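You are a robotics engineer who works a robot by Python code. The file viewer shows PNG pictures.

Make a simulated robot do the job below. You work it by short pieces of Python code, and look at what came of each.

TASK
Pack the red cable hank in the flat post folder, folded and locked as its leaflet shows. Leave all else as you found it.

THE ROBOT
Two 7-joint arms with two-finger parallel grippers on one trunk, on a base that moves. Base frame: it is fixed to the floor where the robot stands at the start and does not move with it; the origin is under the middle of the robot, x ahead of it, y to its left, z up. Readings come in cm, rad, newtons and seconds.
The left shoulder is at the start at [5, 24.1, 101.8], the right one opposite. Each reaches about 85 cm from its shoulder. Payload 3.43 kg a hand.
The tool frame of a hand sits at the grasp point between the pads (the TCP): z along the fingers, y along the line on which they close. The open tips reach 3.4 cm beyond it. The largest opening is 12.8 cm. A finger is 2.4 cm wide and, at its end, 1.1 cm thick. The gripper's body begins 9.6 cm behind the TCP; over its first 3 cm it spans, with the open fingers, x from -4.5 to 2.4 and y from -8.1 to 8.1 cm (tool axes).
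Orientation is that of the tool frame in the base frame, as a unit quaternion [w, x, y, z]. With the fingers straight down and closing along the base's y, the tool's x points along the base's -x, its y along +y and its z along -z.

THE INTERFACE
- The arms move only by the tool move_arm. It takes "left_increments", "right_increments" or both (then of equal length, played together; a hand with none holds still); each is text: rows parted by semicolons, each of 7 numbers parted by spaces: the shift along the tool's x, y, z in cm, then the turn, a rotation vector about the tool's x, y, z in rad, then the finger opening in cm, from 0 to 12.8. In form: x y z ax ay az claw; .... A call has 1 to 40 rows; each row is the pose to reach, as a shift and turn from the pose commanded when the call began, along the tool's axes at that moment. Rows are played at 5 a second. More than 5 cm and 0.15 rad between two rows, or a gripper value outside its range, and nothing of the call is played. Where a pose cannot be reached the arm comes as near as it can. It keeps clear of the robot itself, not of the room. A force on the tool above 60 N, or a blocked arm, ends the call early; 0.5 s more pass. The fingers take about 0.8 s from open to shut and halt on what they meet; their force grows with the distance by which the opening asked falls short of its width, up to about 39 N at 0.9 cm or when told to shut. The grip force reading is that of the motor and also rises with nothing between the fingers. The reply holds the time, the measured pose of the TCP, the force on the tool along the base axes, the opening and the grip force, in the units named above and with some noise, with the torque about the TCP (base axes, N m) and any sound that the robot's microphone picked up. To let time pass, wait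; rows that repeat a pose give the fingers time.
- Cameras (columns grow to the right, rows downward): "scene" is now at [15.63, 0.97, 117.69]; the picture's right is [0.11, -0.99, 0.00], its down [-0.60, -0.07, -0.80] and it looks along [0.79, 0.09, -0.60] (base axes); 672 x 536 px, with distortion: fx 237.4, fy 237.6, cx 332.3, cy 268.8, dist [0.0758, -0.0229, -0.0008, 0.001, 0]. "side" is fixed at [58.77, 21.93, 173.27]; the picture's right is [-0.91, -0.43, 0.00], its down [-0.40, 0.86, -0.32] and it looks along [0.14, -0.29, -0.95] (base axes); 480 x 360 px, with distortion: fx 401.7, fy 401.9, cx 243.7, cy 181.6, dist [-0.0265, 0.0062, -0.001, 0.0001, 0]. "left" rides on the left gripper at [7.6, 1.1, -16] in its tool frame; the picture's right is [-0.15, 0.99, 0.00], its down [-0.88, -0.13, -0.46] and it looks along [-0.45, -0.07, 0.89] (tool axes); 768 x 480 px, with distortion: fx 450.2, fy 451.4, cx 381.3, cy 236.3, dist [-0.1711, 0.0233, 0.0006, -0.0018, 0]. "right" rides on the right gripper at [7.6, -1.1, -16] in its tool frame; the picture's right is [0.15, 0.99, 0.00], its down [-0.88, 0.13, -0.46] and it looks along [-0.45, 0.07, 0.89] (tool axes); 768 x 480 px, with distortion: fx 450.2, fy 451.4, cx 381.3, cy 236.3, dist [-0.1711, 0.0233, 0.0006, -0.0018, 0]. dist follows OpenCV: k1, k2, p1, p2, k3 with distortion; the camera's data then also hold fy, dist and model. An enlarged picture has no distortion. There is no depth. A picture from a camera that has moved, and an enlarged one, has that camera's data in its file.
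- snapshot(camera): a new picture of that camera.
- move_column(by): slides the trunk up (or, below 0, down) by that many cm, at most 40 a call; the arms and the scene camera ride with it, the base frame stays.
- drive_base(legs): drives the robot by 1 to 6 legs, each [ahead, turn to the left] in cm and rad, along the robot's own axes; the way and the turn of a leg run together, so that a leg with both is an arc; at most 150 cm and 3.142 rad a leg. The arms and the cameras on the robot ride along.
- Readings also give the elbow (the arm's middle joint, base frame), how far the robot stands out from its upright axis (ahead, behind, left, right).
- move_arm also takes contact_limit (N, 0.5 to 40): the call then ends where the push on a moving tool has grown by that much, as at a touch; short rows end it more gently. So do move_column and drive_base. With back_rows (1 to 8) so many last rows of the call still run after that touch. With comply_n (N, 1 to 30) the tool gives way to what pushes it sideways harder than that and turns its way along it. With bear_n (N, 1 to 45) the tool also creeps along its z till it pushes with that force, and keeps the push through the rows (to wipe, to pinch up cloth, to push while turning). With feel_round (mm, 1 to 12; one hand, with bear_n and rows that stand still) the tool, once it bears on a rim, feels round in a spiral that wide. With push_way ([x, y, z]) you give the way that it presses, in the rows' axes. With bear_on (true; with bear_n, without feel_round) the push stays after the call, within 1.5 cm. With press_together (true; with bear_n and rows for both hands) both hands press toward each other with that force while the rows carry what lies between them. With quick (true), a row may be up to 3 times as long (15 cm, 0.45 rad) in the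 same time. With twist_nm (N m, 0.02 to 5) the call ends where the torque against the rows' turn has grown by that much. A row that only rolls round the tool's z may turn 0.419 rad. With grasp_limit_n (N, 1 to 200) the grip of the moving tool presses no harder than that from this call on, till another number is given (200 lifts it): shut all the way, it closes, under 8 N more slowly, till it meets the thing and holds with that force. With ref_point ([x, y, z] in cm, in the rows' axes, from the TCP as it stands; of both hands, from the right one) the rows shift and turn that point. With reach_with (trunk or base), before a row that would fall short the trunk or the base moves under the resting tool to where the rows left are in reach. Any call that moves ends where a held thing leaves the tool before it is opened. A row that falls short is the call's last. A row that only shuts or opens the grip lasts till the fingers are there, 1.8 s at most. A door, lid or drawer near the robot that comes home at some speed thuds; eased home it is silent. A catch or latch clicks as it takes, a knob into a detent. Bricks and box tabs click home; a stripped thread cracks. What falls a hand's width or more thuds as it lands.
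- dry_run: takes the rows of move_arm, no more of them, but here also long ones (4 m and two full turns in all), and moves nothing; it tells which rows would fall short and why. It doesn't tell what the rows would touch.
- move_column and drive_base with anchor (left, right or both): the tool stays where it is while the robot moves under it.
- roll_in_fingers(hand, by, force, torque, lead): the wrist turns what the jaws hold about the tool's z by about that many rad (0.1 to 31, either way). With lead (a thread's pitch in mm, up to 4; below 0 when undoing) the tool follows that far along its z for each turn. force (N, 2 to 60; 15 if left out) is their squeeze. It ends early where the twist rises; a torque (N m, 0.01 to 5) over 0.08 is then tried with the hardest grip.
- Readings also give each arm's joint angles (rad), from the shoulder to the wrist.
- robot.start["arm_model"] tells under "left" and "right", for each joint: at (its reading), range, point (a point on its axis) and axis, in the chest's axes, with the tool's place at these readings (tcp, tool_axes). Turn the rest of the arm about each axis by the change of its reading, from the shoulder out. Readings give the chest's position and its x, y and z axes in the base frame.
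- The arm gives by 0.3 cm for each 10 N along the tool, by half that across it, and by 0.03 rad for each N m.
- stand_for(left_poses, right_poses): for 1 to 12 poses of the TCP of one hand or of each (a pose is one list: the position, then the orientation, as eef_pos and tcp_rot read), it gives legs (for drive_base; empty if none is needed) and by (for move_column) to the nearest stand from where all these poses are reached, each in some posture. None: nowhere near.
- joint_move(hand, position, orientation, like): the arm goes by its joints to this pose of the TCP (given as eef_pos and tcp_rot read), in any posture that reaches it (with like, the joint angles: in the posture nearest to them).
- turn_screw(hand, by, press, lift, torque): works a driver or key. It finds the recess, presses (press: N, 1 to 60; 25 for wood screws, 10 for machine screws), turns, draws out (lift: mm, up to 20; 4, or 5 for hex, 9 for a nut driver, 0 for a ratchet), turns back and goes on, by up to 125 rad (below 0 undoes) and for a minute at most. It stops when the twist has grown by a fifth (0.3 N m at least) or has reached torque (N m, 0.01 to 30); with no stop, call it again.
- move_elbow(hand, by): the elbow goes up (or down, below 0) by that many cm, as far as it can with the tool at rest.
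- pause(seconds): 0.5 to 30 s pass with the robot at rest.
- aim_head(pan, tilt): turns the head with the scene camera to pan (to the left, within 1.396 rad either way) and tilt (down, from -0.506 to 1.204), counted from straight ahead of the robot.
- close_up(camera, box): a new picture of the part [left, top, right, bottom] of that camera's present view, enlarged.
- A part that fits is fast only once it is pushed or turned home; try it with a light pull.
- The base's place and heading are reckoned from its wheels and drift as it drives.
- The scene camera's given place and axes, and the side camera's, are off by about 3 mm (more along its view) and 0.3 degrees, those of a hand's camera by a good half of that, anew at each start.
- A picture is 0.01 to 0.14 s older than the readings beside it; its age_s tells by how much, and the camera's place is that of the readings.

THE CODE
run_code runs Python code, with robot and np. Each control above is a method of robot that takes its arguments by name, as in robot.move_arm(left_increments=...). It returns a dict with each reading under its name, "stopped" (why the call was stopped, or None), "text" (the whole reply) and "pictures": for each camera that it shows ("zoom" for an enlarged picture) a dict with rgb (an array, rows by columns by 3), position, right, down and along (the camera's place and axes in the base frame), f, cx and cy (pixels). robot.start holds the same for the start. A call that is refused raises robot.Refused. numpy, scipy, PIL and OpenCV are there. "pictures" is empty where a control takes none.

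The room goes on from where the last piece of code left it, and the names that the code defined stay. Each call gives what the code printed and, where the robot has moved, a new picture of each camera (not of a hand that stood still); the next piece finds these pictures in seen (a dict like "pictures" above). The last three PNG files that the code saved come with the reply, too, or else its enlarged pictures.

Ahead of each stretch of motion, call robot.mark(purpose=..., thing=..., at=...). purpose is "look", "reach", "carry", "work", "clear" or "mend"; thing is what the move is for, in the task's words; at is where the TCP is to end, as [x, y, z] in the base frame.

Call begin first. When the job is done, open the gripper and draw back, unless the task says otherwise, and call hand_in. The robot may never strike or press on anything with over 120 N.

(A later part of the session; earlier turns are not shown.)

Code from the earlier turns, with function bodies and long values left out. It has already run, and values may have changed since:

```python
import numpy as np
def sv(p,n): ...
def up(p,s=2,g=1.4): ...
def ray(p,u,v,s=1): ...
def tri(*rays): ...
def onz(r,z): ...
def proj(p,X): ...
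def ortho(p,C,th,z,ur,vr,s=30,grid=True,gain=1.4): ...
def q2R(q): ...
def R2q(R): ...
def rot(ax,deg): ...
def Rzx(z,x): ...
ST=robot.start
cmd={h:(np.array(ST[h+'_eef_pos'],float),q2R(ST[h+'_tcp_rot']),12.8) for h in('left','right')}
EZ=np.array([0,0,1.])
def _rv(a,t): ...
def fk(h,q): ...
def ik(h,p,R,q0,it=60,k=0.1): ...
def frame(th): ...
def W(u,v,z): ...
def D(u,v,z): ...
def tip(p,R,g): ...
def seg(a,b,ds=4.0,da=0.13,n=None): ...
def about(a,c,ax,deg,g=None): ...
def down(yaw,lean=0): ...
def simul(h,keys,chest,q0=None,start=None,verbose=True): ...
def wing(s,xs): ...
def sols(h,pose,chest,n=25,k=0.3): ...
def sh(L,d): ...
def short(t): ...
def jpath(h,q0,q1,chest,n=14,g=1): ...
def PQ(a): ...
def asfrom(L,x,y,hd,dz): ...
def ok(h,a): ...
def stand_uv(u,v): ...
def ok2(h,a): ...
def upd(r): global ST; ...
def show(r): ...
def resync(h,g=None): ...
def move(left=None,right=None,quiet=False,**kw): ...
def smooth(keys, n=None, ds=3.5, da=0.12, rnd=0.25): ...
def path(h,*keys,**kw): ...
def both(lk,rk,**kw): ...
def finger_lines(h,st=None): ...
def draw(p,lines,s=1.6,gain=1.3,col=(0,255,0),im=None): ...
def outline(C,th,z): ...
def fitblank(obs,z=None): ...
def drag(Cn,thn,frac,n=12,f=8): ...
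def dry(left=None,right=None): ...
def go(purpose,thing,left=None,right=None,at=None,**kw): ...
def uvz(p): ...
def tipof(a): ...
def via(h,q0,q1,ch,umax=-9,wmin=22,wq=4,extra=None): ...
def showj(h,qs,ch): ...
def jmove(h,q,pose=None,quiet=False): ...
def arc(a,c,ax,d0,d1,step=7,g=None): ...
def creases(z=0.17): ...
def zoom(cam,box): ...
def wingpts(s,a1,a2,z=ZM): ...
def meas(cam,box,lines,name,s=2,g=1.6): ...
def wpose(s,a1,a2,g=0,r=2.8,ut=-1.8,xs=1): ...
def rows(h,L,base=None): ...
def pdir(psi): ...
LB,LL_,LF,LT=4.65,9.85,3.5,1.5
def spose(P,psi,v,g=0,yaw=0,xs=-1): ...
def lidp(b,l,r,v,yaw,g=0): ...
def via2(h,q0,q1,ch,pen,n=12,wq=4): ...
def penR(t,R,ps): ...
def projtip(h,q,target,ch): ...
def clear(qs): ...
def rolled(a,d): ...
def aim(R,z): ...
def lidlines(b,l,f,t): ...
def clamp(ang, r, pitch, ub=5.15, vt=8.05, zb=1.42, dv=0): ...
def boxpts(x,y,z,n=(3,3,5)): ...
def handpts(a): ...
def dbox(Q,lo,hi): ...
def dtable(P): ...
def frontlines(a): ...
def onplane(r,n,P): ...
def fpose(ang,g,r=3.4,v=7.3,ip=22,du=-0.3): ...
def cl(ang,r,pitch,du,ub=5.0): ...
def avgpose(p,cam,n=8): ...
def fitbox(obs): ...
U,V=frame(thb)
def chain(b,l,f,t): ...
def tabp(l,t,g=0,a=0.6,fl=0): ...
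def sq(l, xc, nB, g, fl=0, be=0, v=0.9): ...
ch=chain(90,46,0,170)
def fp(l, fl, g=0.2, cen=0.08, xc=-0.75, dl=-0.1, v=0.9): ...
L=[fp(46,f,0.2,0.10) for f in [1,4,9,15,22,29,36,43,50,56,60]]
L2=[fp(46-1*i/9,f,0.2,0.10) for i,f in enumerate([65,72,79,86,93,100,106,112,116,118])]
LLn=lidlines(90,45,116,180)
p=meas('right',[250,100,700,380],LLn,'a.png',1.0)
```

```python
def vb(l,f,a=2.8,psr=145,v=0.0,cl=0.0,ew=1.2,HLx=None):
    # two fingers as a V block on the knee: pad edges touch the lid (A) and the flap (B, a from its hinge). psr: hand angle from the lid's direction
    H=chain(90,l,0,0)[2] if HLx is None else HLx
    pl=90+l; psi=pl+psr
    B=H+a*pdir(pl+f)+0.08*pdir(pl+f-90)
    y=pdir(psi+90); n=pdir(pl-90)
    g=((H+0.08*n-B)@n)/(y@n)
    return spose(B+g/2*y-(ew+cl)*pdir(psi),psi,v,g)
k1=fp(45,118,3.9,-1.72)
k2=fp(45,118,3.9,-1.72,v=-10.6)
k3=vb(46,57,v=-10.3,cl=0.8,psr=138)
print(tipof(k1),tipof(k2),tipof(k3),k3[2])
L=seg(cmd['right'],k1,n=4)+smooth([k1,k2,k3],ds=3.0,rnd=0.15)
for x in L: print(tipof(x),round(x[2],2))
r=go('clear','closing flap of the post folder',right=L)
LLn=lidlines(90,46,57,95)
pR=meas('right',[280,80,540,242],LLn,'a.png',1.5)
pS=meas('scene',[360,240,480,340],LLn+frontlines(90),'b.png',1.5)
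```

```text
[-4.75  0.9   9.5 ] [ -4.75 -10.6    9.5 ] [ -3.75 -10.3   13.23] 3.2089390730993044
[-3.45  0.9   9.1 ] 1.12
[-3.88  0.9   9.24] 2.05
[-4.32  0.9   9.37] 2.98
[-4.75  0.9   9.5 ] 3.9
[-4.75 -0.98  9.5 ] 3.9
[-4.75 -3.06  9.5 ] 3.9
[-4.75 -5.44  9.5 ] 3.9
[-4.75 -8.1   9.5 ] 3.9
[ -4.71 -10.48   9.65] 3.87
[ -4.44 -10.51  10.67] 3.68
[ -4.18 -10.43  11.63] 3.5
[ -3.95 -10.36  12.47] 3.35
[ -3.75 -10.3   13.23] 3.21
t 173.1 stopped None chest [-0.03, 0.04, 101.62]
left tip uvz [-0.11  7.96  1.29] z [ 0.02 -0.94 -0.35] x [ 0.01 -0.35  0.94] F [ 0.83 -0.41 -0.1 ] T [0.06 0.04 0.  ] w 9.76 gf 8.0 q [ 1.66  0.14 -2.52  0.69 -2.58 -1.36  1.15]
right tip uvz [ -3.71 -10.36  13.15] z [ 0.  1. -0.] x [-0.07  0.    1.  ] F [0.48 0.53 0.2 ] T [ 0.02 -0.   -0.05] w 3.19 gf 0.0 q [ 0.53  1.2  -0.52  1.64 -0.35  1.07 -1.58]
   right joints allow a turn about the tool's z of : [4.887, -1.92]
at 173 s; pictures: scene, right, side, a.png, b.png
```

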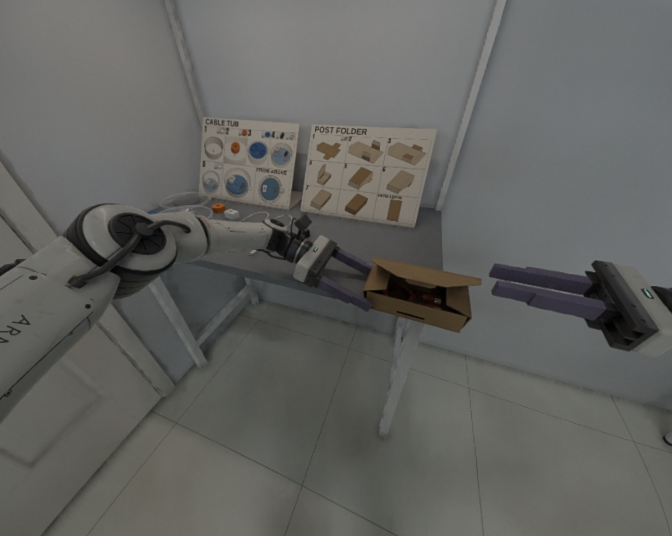

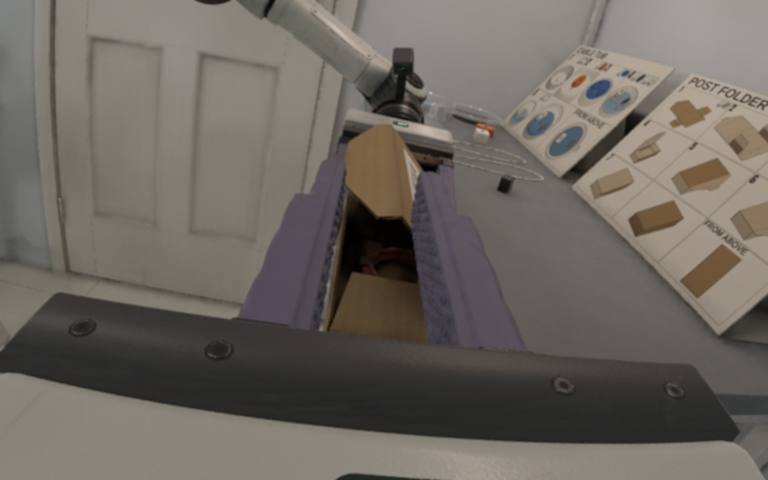

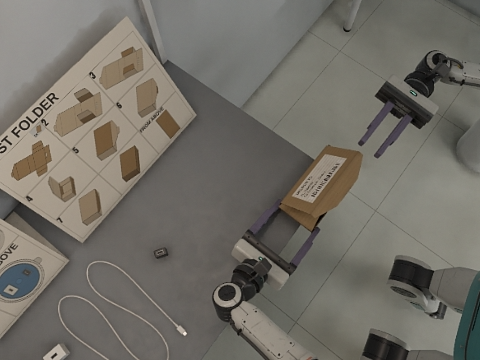

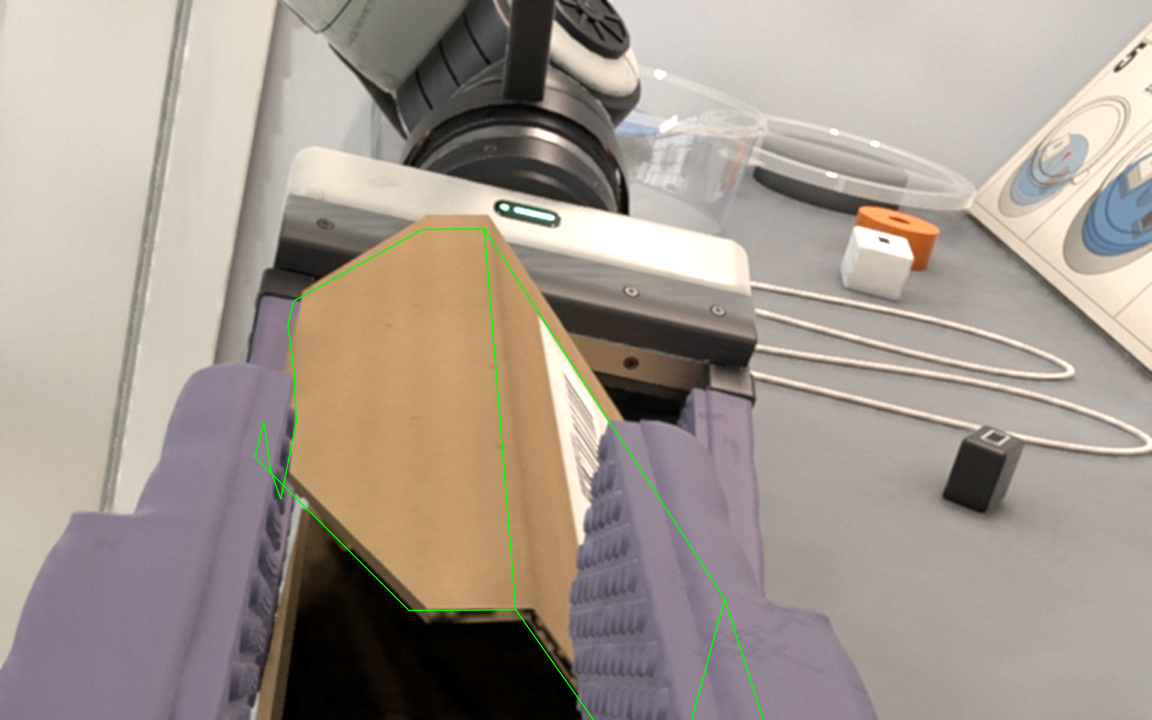

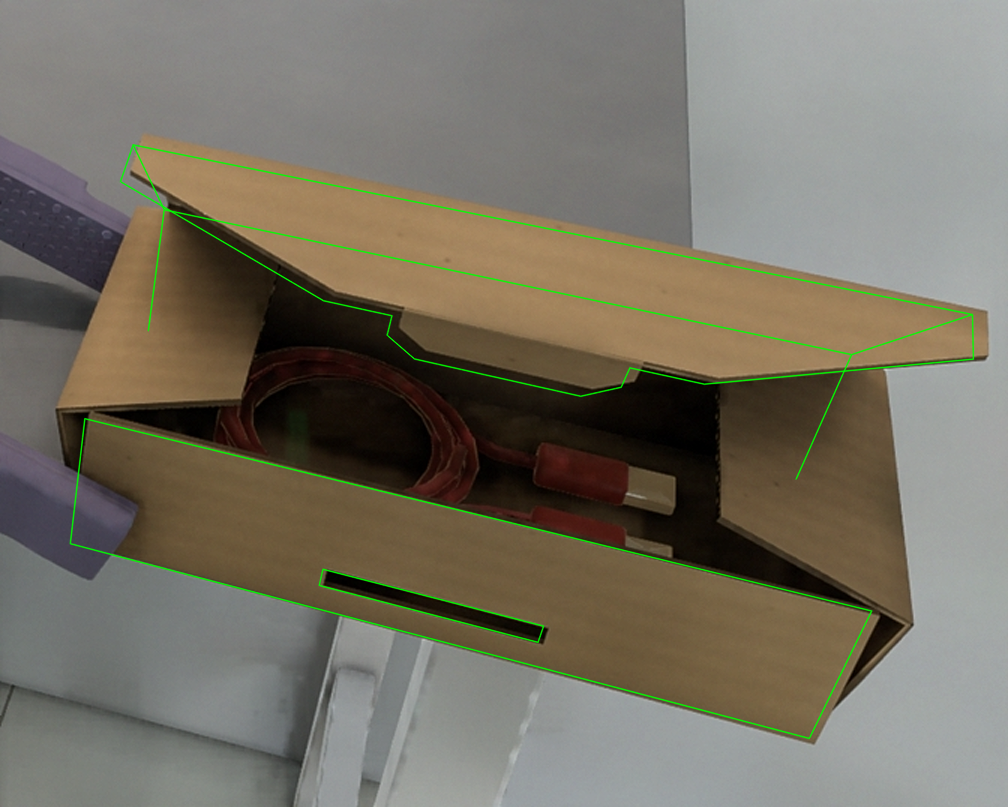

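```python
pS=meas('scene',[392,268,452,322],[],'a.png',1.6,2.0)
print(pS['f'],pS['rgb'].shape)
pS2=meas('scene',[430,270,490,336],[],'b.png',1.6,2.0)
pD=meas('side',[272,138,372,238],[],'c.png',2.6,1.3)
print(uvz(pS['position']),uvz(pD['position']))
```

```text
2384.5 (538, 672, 3)
[-41.33   3.02  38.14] [-4.61 33.86 93.73]
at 173 s; pictures: a.png, b.png, c.png
```

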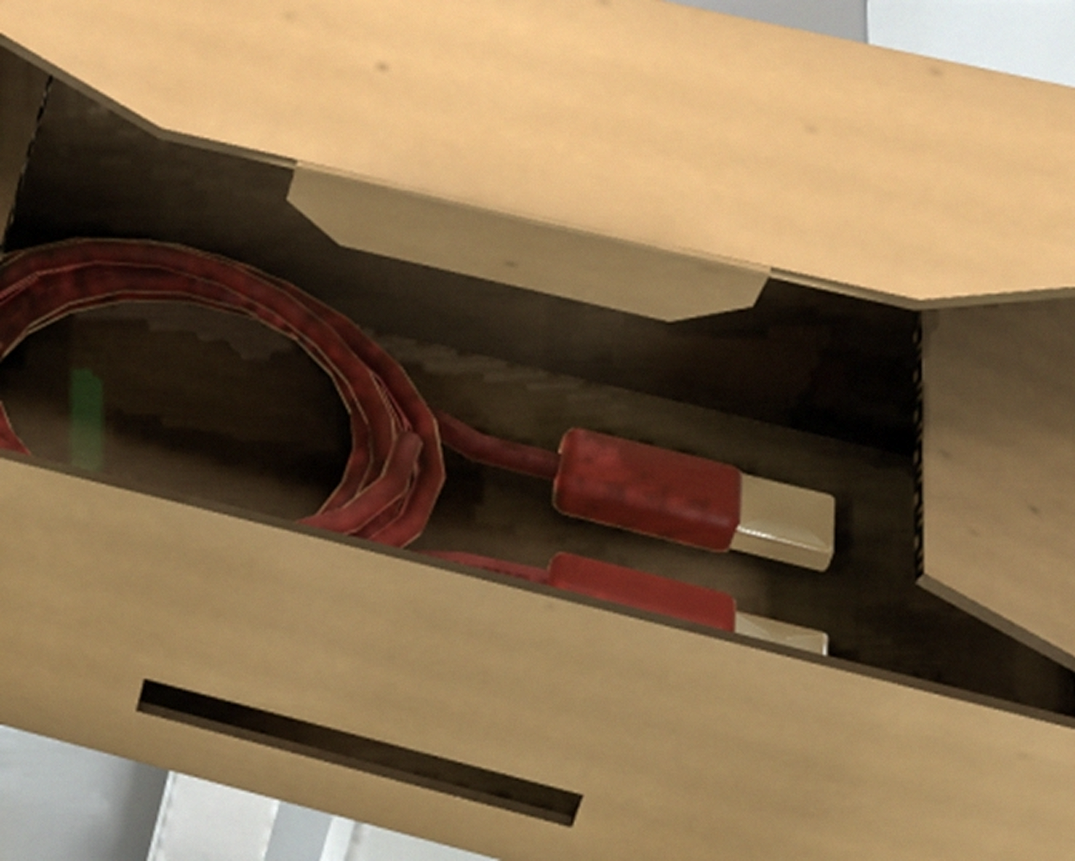

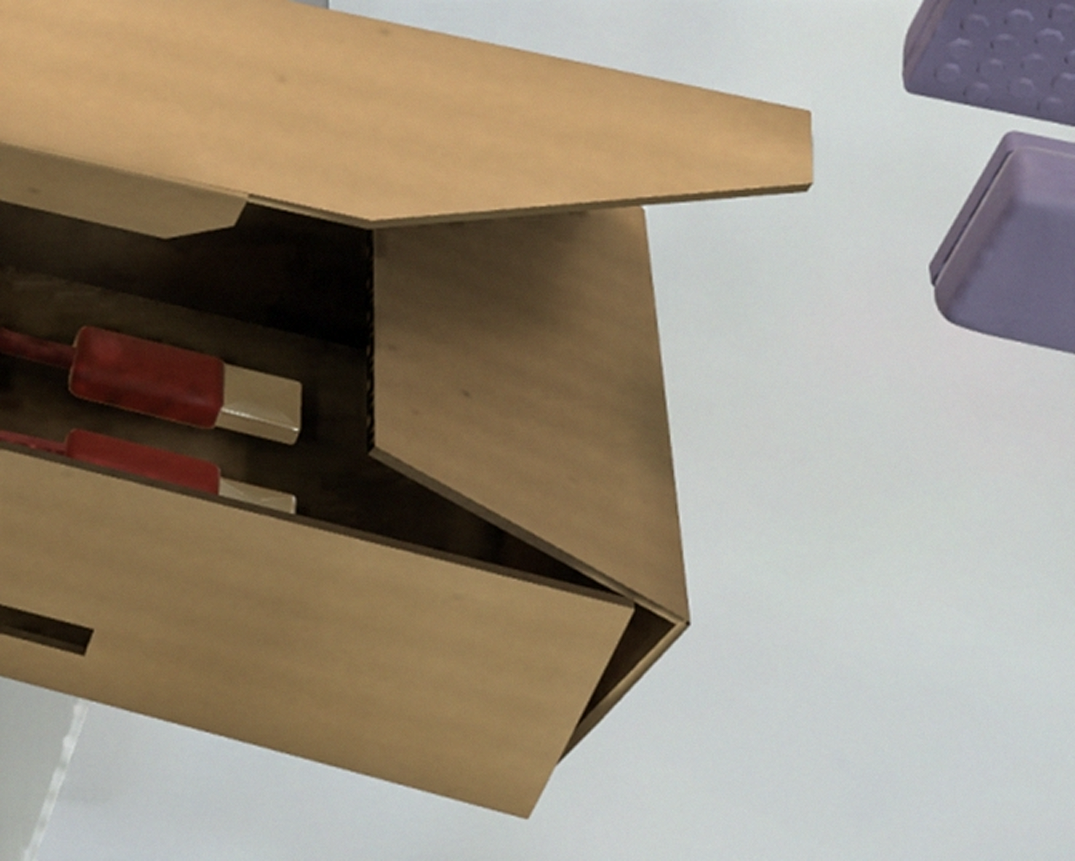

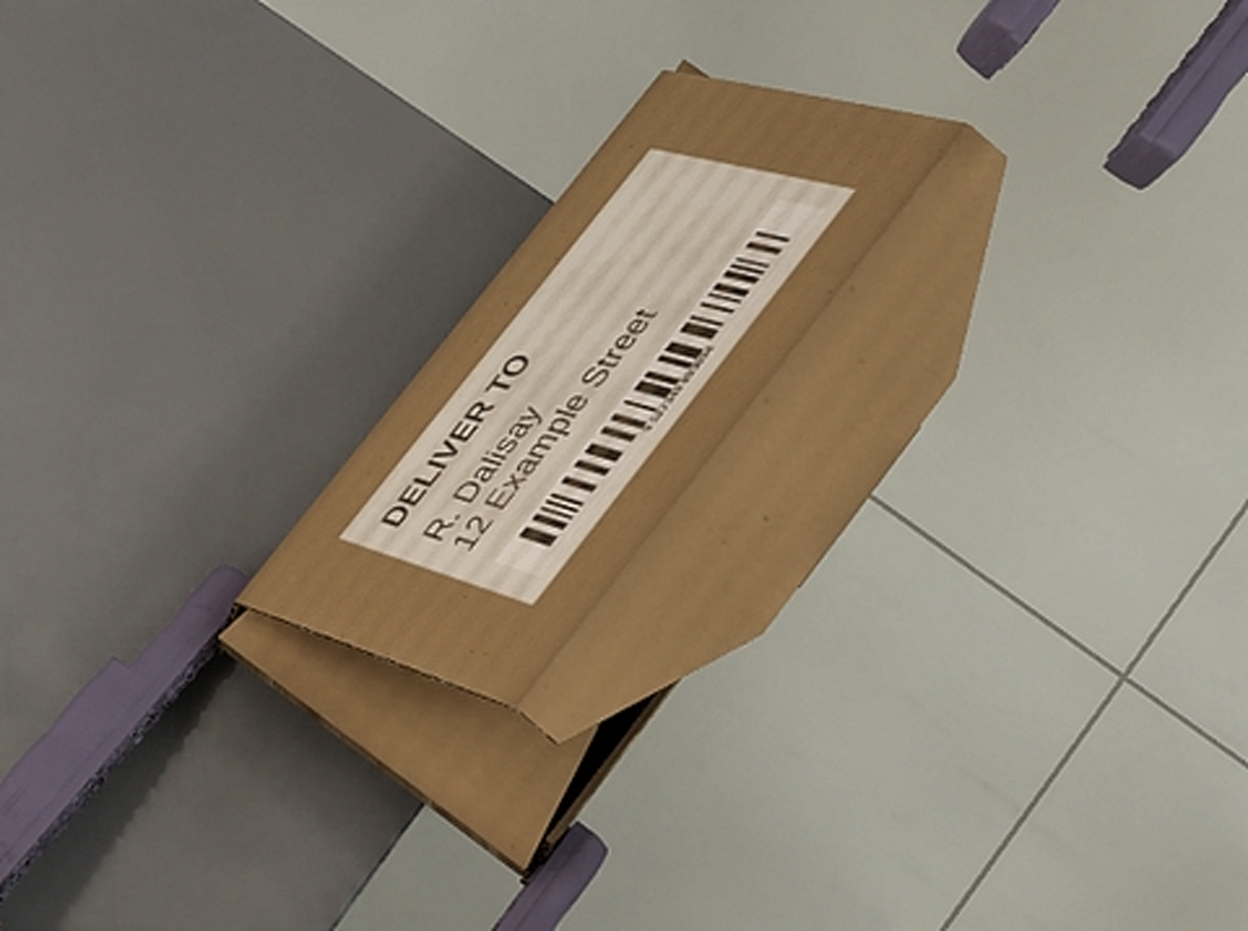

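```python
S=lambda u,v:ray(pS,u,v,1.6); S2=lambda u,v:ray(pS2,u,v,1.6); Dd=lambda u,v:ray(pD,u,v,2.6); Rr=lambda u,v:ray(pR,u,v,1.5)
def T(n,*r):
    x,e=tri(*r); print(n,uvz(x),round(e,2)); return x
hR=T('hinge R top',S2(811,112),Dd(968,124),Rr(531,609))
T('hinge R top (S,D)',S2(811,112),Dd(968,124))
cR=T('corner R top',S2(813,183),Dd(1006,157),Rr(428,610))
kR=T('knee R top',S(921,300),Dd(957,376))
kL=T('knee L top',S(161,127),Dd(761,635))
tR=T('tab root R',S(771,270),Dd(920,426))
tL=T('tab root L',S(297,162),Dd(800,587))
T('spot',S(383,67),Dd(766,519),Rr(388,326))
vm=(uvz(tR)[1]+uvz(tL)[1])/2; print('vm',vm)
for n,px in [('slot TL',(144,679)),('slot BL',(136,712)),('slot TR',(583,794)),('slot BR',(573,827)),('wall top',(400,563)),('wall bottom',(300,805))]:
    print(n,onplane(S(*px),U,W(-4.95,0,0)))
for n,px in [('wall TR',(634,609)),('wall BR',(527,819))]:
    print(n,onplane(S2(*px),U,W(-4.95,0,0)),onplane(S2(*px),V,W(0,-9.3,0)))
# tab direction: for a range of angles, length and symmetry
K=(tR+tL)/2
for ps in (275,280,285,290,295):
    n=pdir(ps+90); out=[]
    o=[onplane(S(*px),n,K) for px in [(297,162),(286,201),(340,245),(672,322),(755,304),(771,270)]]
    o=np.array(o); d=(o[:,0]-uvz(K)[0])*np.cos(np.radians(ps))+(o[:,2]-uvz(K)[2])*np.sin(np.radians(ps))
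    print(ps,'len',d,'v',o[:,1])
```

```text
hinge R top [-2.3  -9.44 11.77] 0.07
hinge R top (S,D) [-2.23 -9.51 11.65] 0.03
corner R top [-3.47 -9.45 11.49] 0.08
knee R top [-5.62 -4.32 10.94] 0.02
knee L top [-5.67  3.79 11.07] 0.01
tab root R [-5.64 -2.78 10.91] 0.0
tab root L [-5.71  2.27 11.02] 0.0
spot [-4.2   1.59 11.49] 0.04
vm -0.2549340405062557
slot TL [-4.95  2.59  1.78]
slot BL [-4.95  2.59  1.16]
slot TR [-4.95 -2.82  1.74]
slot BR [-4.95 -2.83  1.14]
wall top [-4.95 -0.01  4.79]
wall bottom [-4.95  0.36  0.27]
wall TR [-4.95 -9.34  4.76] [-5.08 -9.3   4.88]
wall BR [-4.95 -9.31  0.16] [-4.97 -9.3   0.17]
275 len [-0.04  0.58  1.07  1.11  0.57  0.03] v [ 2.26  2.28  1.6  -2.   -2.74 -2.78]
280 len [-0.04  0.64  1.17  1.22  0.63  0.04] v [ 2.27  2.28  1.59 -2.02 -2.75 -2.78]
285 len [-0.04  0.71  1.3   1.35  0.7   0.04] v [ 2.27  2.28  1.59 -2.04 -2.77 -2.78]
290 len [-0.05  0.8   1.48  1.54  0.79  0.04] v [ 2.27  2.28  1.58 -2.06 -2.78 -2.78]
295 len [-0.06  0.94  1.73  1.8   0.92  0.05] v [ 2.27  2.27  1.57 -2.1  -2.8  -2.78]
at 173 s; pictures: none, as the robot has not moved
```

```python
HL=np.array([4.75,4.82])
def vb(l,f,a=3.05,psr=132,v=0.3,cl=0.0,ew=1.2,yaw=4,du=0):
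    H=chain(90,l,0,0)[2]; pl=90+l; psi=pl+psr
    B=H+a*pdir(pl+f)+0.08*pdir(pl+f-90)
    y=pdir(psi+90); n=pdir(pl-90)
    g=((H+0.08*n-B)@n)/(y@n)
    return spose(B+g/2*y-(ew+cl)*pdir(psi)-du*pdir(pl),psi,v,g,yaw)
keys=[vb(45,57,v=-8.5,cl=0.8,yaw=1),vb(45,57,v=-0.5,cl=0.6),vb(50,57,du=-0.15)]+[vb(l,57,du=-0.15) for l in(58,66,74,80,85.5)]
L=path('right',*keys,ds=2.6,da=0.075,rnd=0.2)
for x in L: print(tipof(x),round(x[2],2),[round(dtable(P),1) for P in handpts(x)])
r=go('work','lid and closing flap of the post folder',right=L)
LLn=lidlines(90,85.5,57,97)+frontlines(90)
pR=meas('right',[280,130,540,292],LLn,'a.png',1.5)
pS=meas('scene',[360,255,480,355],LLn,'b.png',1.5)
pL=meas('left',[380,110,540,210],LLn,'c.png',1.5)
```

```text
[-3.51 -9.56 13.19] 3.48 [np.float64(12.3), np.float64(19.3)]
[-3.27 -8.79 13.14] 3.76 [np.float64(12.0), np.float64(18.5)]
[-3.18 -7.29 13.09] 3.88 [np.float64(11.7), np.float64(17.3)]
[-3.18 -5.21 13.04] 3.88 [np.float64(11.7), np.float64(15.8)]
[-3.18 -2.97 12.99] 3.88 [np.float64(11.6), np.float64(14.4)]
[-3.24 -0.73 12.85] 3.88 [np.float64(11.5), np.float64(12.9)]
[-3.81  0.14 11.94] 3.88 [np.float64(10.8), np.float64(11.8)]
[-4.31  0.3  11.18] 3.88 [np.float64(10.2), np.float64(11.3)]
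[-4.77  0.3  10.5 ] 3.88 [np.float64(9.7), np.float64(11.0)]
[-5.15  0.3   9.78] 3.88 [np.float64(9.2), np.float64(10.6)]
[-5.49  0.3   9.07] 3.88 [np.float64(8.7), np.float64(10.3)]
[-5.73  0.3   8.37] 3.88 [np.float64(8.2), np.float64(10.0)]
[-5.95  0.3   7.71] 3.88 [np.float64(7.7), np.float64(9.6)]
[-6.1   0.3   7.07] 3.88 [np.float64(7.3), np.float64(9.2)]
[-6.21  0.3   6.47] 3.88 [np.float64(6.9), np.float64(8.9)]
[-6.28  0.3   5.91] 3.88 [np.float64(6.5), np.float64(8.6)]
[-6.33  0.3   5.37] 3.88 [np.float64(6.1), np.float64(8.4)]
t 177.0 stopped None chest [-0.03, 0.04, 101.62]
left tip uvz [-0.12  7.96  1.3 ] z [ 0.01 -0.94 -0.34] x [ 0.01 -0.34  0.94] F [-0.97  0.17  0.8 ] T [ 0.04 -0.01  0.02] w 9.76 gf 8.6 q [ 1.66  0.14 -2.52  0.69 -2.58 -1.36  1.15]
right tip uvz [-6.24  0.4   5.46] z [ 0.04  1.   -0.06] x [-0.61  0.07  0.79] F [ 0.32 -0.02  0.4 ] T [0.02 0.01 0.03] w 3.78 gf 0.1 q [ 0.42  0.96 -0.55  1.81 -0.71  0.78 -2.05]
   right joints allow a turn about the tool's z of : [6.109, -1.222]
at 177 s; pictures: scene, right, side, a.png, b.png, c.png
```

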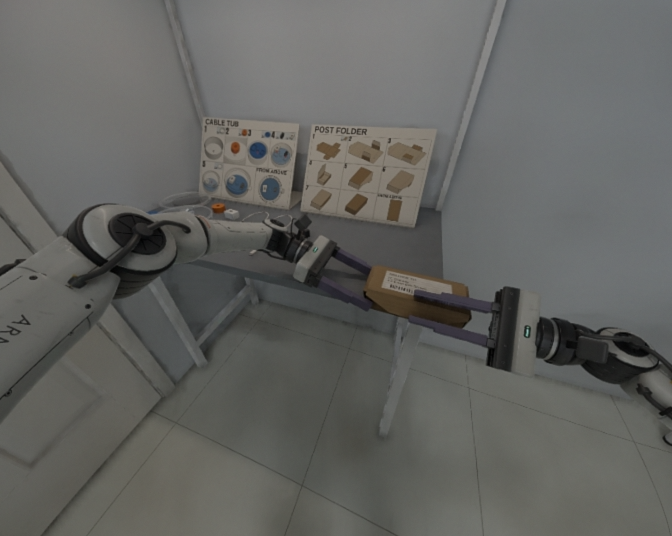

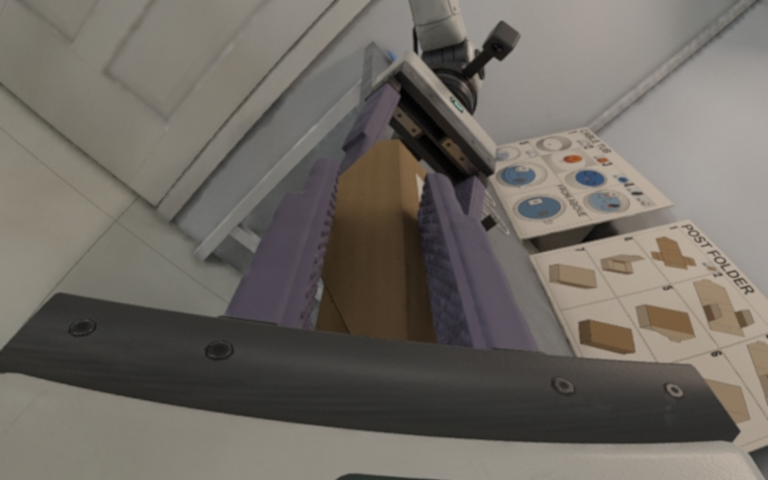

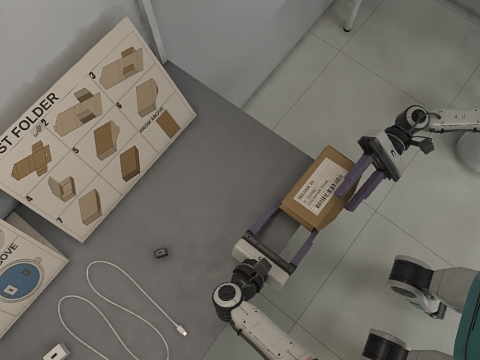

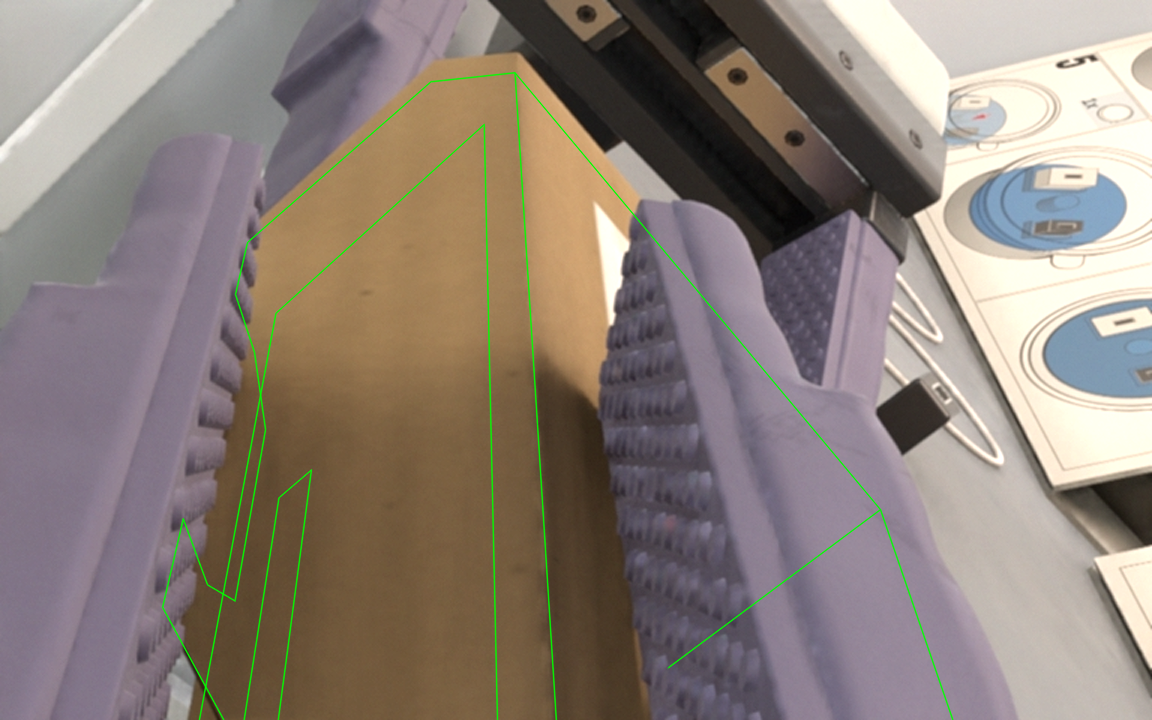

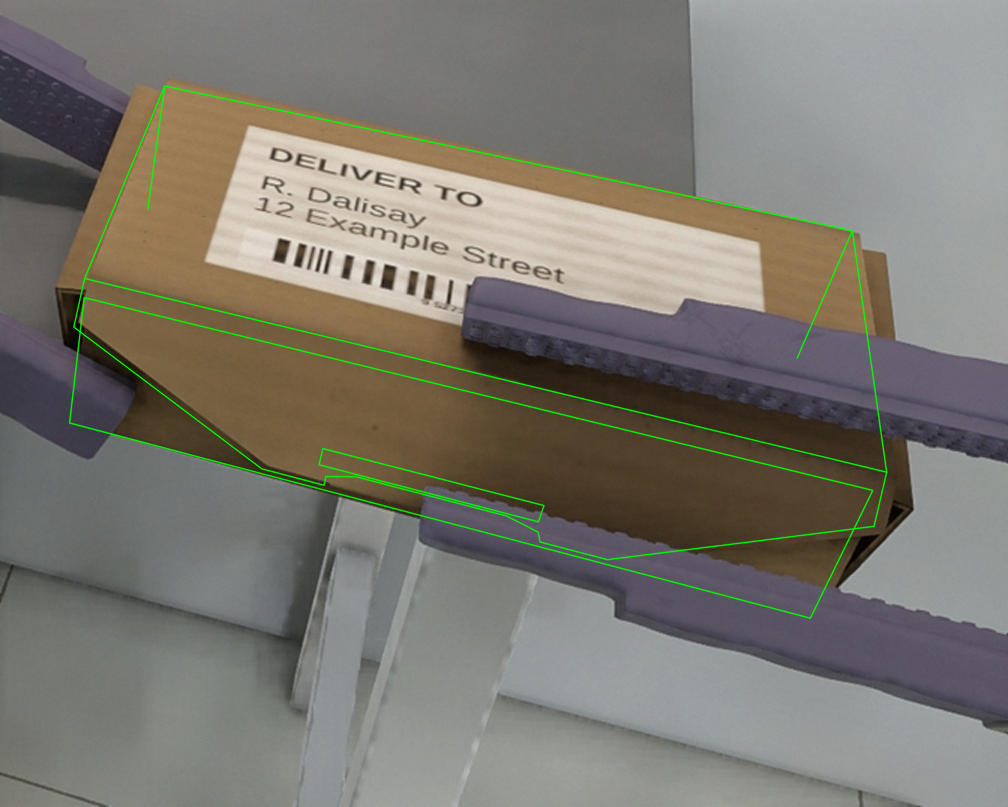

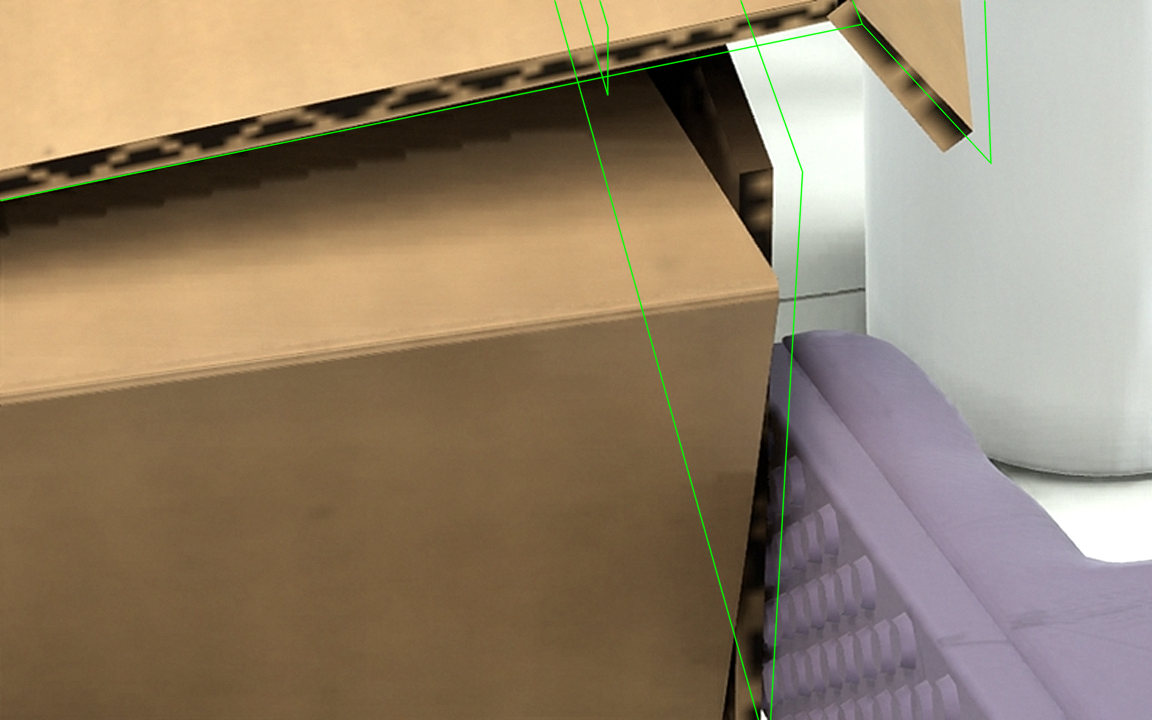

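```python
pL=meas('left',[440,90,560,165],[],'c.png',1.5,1.8)
pL2=meas('left',[250,100,530,275],[],'b.png',1.5,1.5)
```

```text
at 177 s; pictures: c.png, b.png
```

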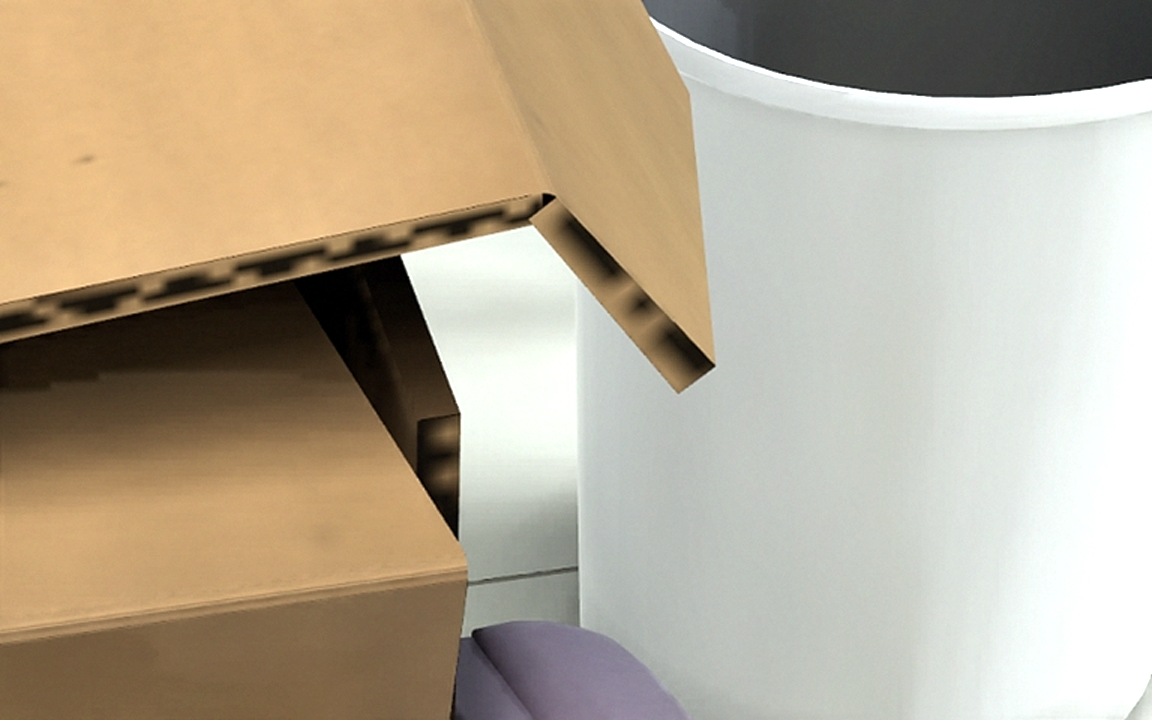

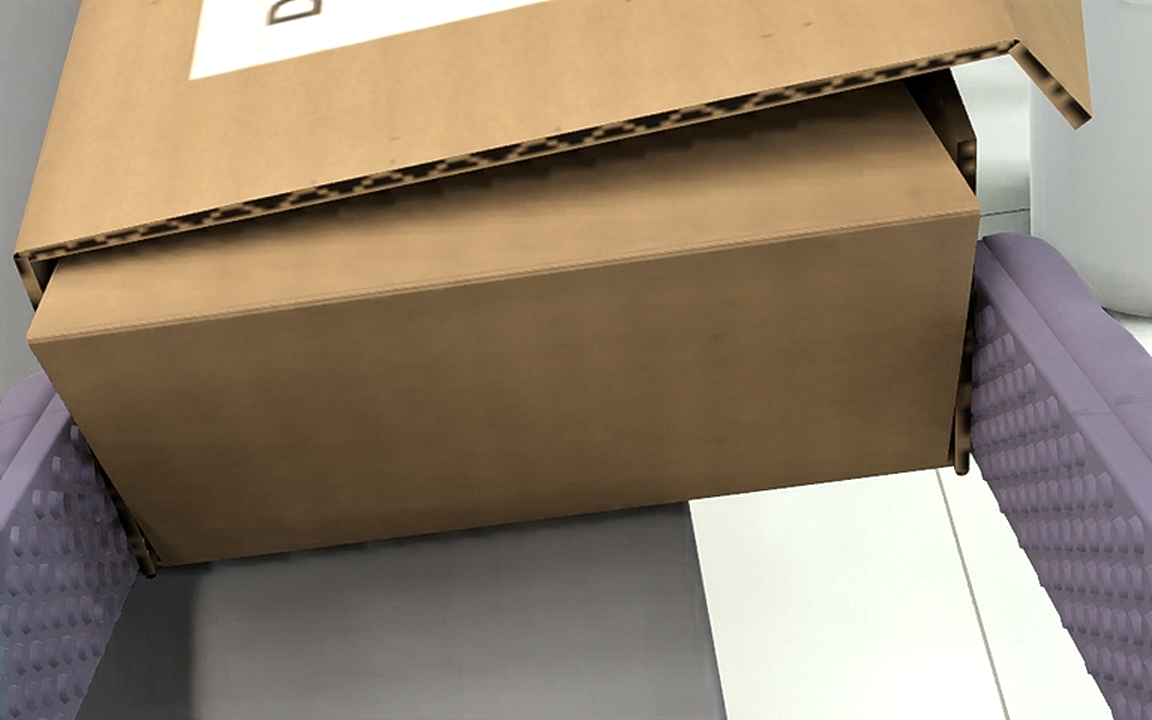

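```python
for vv in (9.15,):
    for n,px in [('lid top end',(544,193)),('flap top start',(556,198)),('flap in start',(530,218)),('flap out end',(715,367)),('flap in end',(679,394)),('wall out top',(460,413)),('wall in top',(418,421))]:
        print(n,onplane(ray(pL,*px,1.5),V,W(0,vv,0)))
    for n,px in [('lid back top',(20,252)),('back wall out top',(14,259)),('back bottom',(148,575)),('front bottom',(962,474)),('lid top end',(1013,40))]:
        print(n,onplane(ray(pL2,*px,1.5),V,W(0,vv,0)))
print(tipof(cmd['right']), ST['right_eef_pos'], cmd['right'][0])
```

```text
lid top end [-4.95  9.15  5.75]
flap top start [-5.    9.15  5.72]
flap in start [-4.9   9.15  5.64]
flap out end [-5.73  9.15  4.78]
flap in end [-5.58  9.15  4.67]
wall out top [-4.65  9.15  4.72]
wall in top [-4.47  9.15  4.71]
lid back top [4.71 9.15 4.9 ]
back wall out top [4.8  9.15 4.83]
back bottom [4.86 9.15 0.14]
front bottom [-4.67  9.15  0.2 ]
lid top end [-4.93  9.15  5.75]
[-6.33  0.3   5.37] [47.96, -13.21, 85.65] [ 47.84 -13.29  85.55]
at 177 s; pictures: none, as the robot has not moved
```

```python
c0=cmd['right']
def sh(a,du,dv,dz,g=None): return (a[0]+D(du,dv,dz) if False else a[0]+du*U+dv*V+dz*EZ,a[1],a[2] if g is None else g)
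L=[sh(c0,0.05,0,-0.3),sh(c0,0.2,0,-0.58),sh(c0,0.4,0,-0.70)]
r=go(None,None,right=L,contact_limit=6)
pL=meas('left',[440,100,560,175],[],'c.png',1.5,1.8)
pR=meas('right',[280,130,540,292],[],'a.png',1.2)
```

```text
t 177.9 stopped None chest [-0.03, 0.04, 101.62]
left tip uvz [-0.12  7.96  1.3 ] z [ 0.01 -0.94 -0.34] x [ 0.01 -0.34  0.94] F [-0.05 -0.63 -0.7 ] T [ 0.05 -0.02  0.04] w 9.76 gf 7.6 q [ 1.66  0.14 -2.52  0.69 -2.58 -1.36  1.15]
right tip uvz [-5.83  0.34  4.8 ] z [ 0.04  1.   -0.06] x [-0.61  0.07  0.79] F [-0.1  -0.02  0.9 ] T [ 0.03 -0.01  0.03] w 3.78 gf 0.3 q [ 0.42  0.95 -0.55  1.78 -0.71  0.8  -2.07]
   right joints allow a turn about the tool's z of : [6.109, -1.222]
at 178 s; pictures: scene, right, side, c.png, a.png
```

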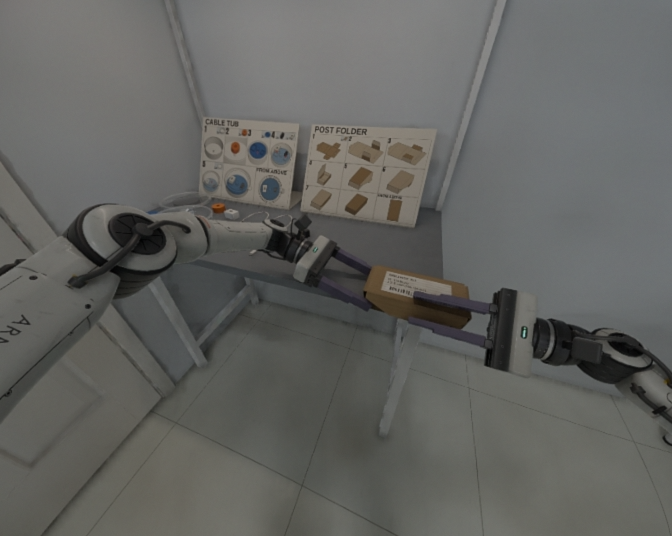

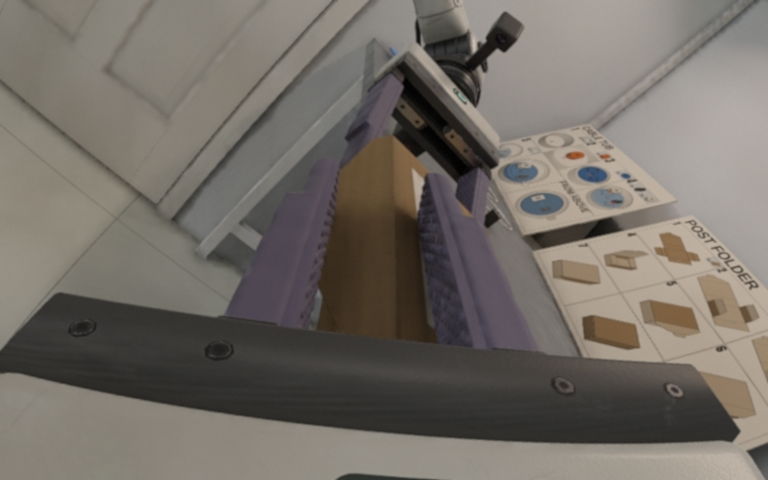

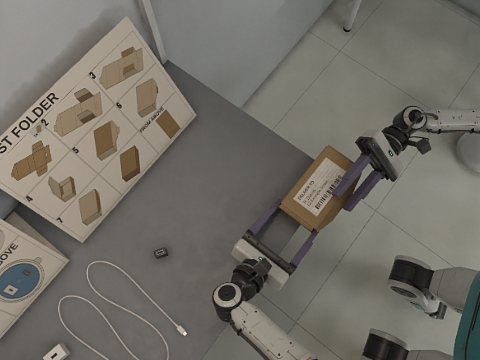

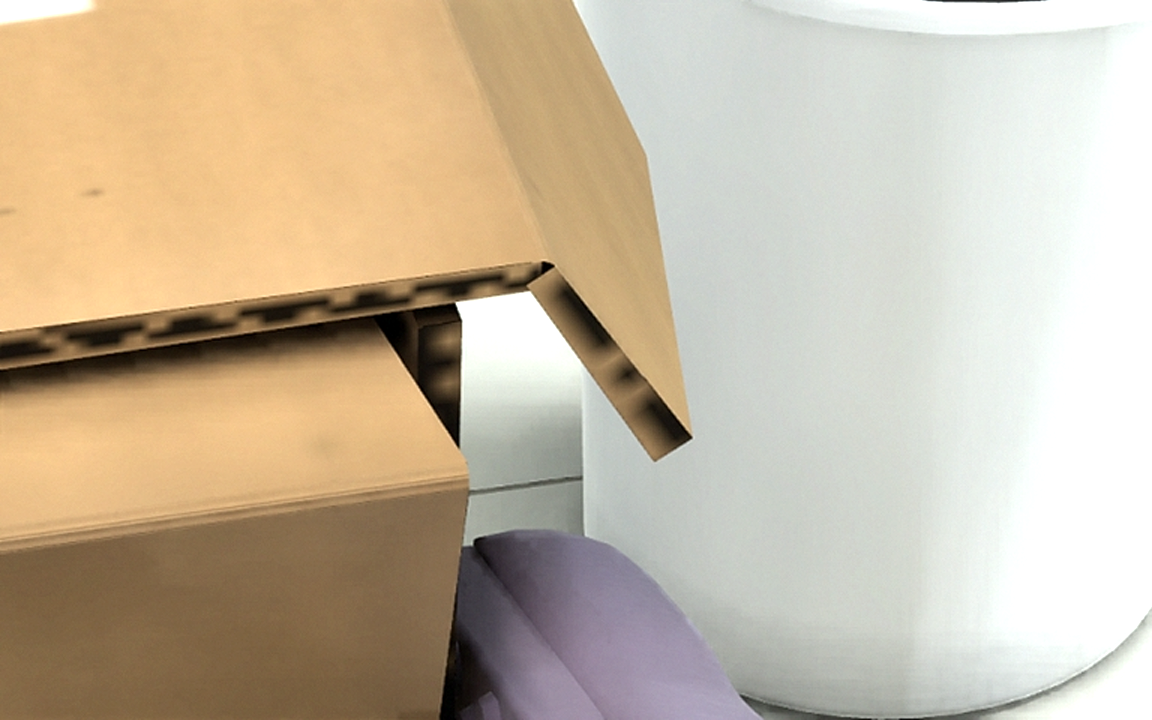

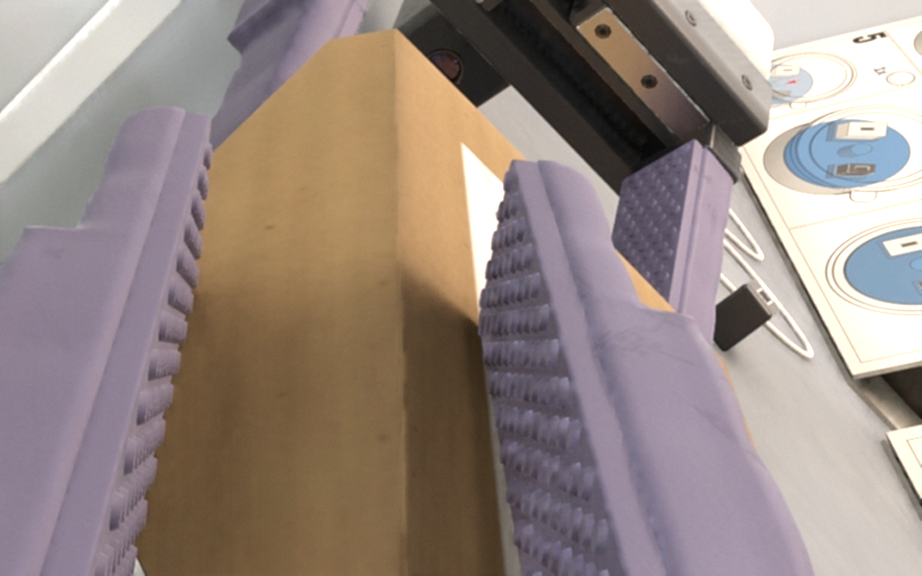

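```python
for n,px in [('hinge',(541,277)),('flap end',(673,450)),('wall out top',(462,319))]:
    print(n,onplane(ray(pL,*px,1.5),V,W(0,9.15,0)))
c1=cmd['right']
L=[sh(c1,du,0,dz) for du,dz in [(0.3,0.02),(0.6,0.04),(0.8,0.04),(1.0,0.04),(1.2,0.02),(1.4,0.0)]]
r=go('work','closing flap and its tab into the slot',right=L,at=sh(c1,1.9,0,-0.1)[0],contact_limit=4.5)
pL=meas('left',[440,100,560,175],[],'c.png',1.5,1.8)
pS=meas('scene',[360,255,480,355],[],'b.png',1.5)
```

```text
hinge [-4.97  9.15  4.88]
flap end [-5.6   9.15  3.89]
wall out top [-4.65  9.15  4.73]
t 179.6 stopped None chest [-0.03, 0.04, 101.62]
left tip uvz [-0.05  7.99  1.29] z [ 0.02 -0.94 -0.34] x [ 0.01 -0.34  0.94] F [ 1.31 -0.29  0.3 ] T [ 0.02 -0.09  0.26] w 9.76 gf 8.0 q [ 1.66  0.14 -2.52  0.7  -2.58 -1.35  1.15]
right tip uvz [-4.44  0.4   4.73] z [ 0.04  1.   -0.05] x [-0.61  0.07  0.79] F [-1.43  2.01  0.5 ] T [0.06 0.   0.08] w 3.81 gf 1.0 q [ 0.46  0.92 -0.56  1.72 -0.72  0.83 -2.07]
   right joints allow a turn about the tool's z of : [6.109, -1.222]
at 180 s; pictures: scene, right, side, c.png, b.png
```

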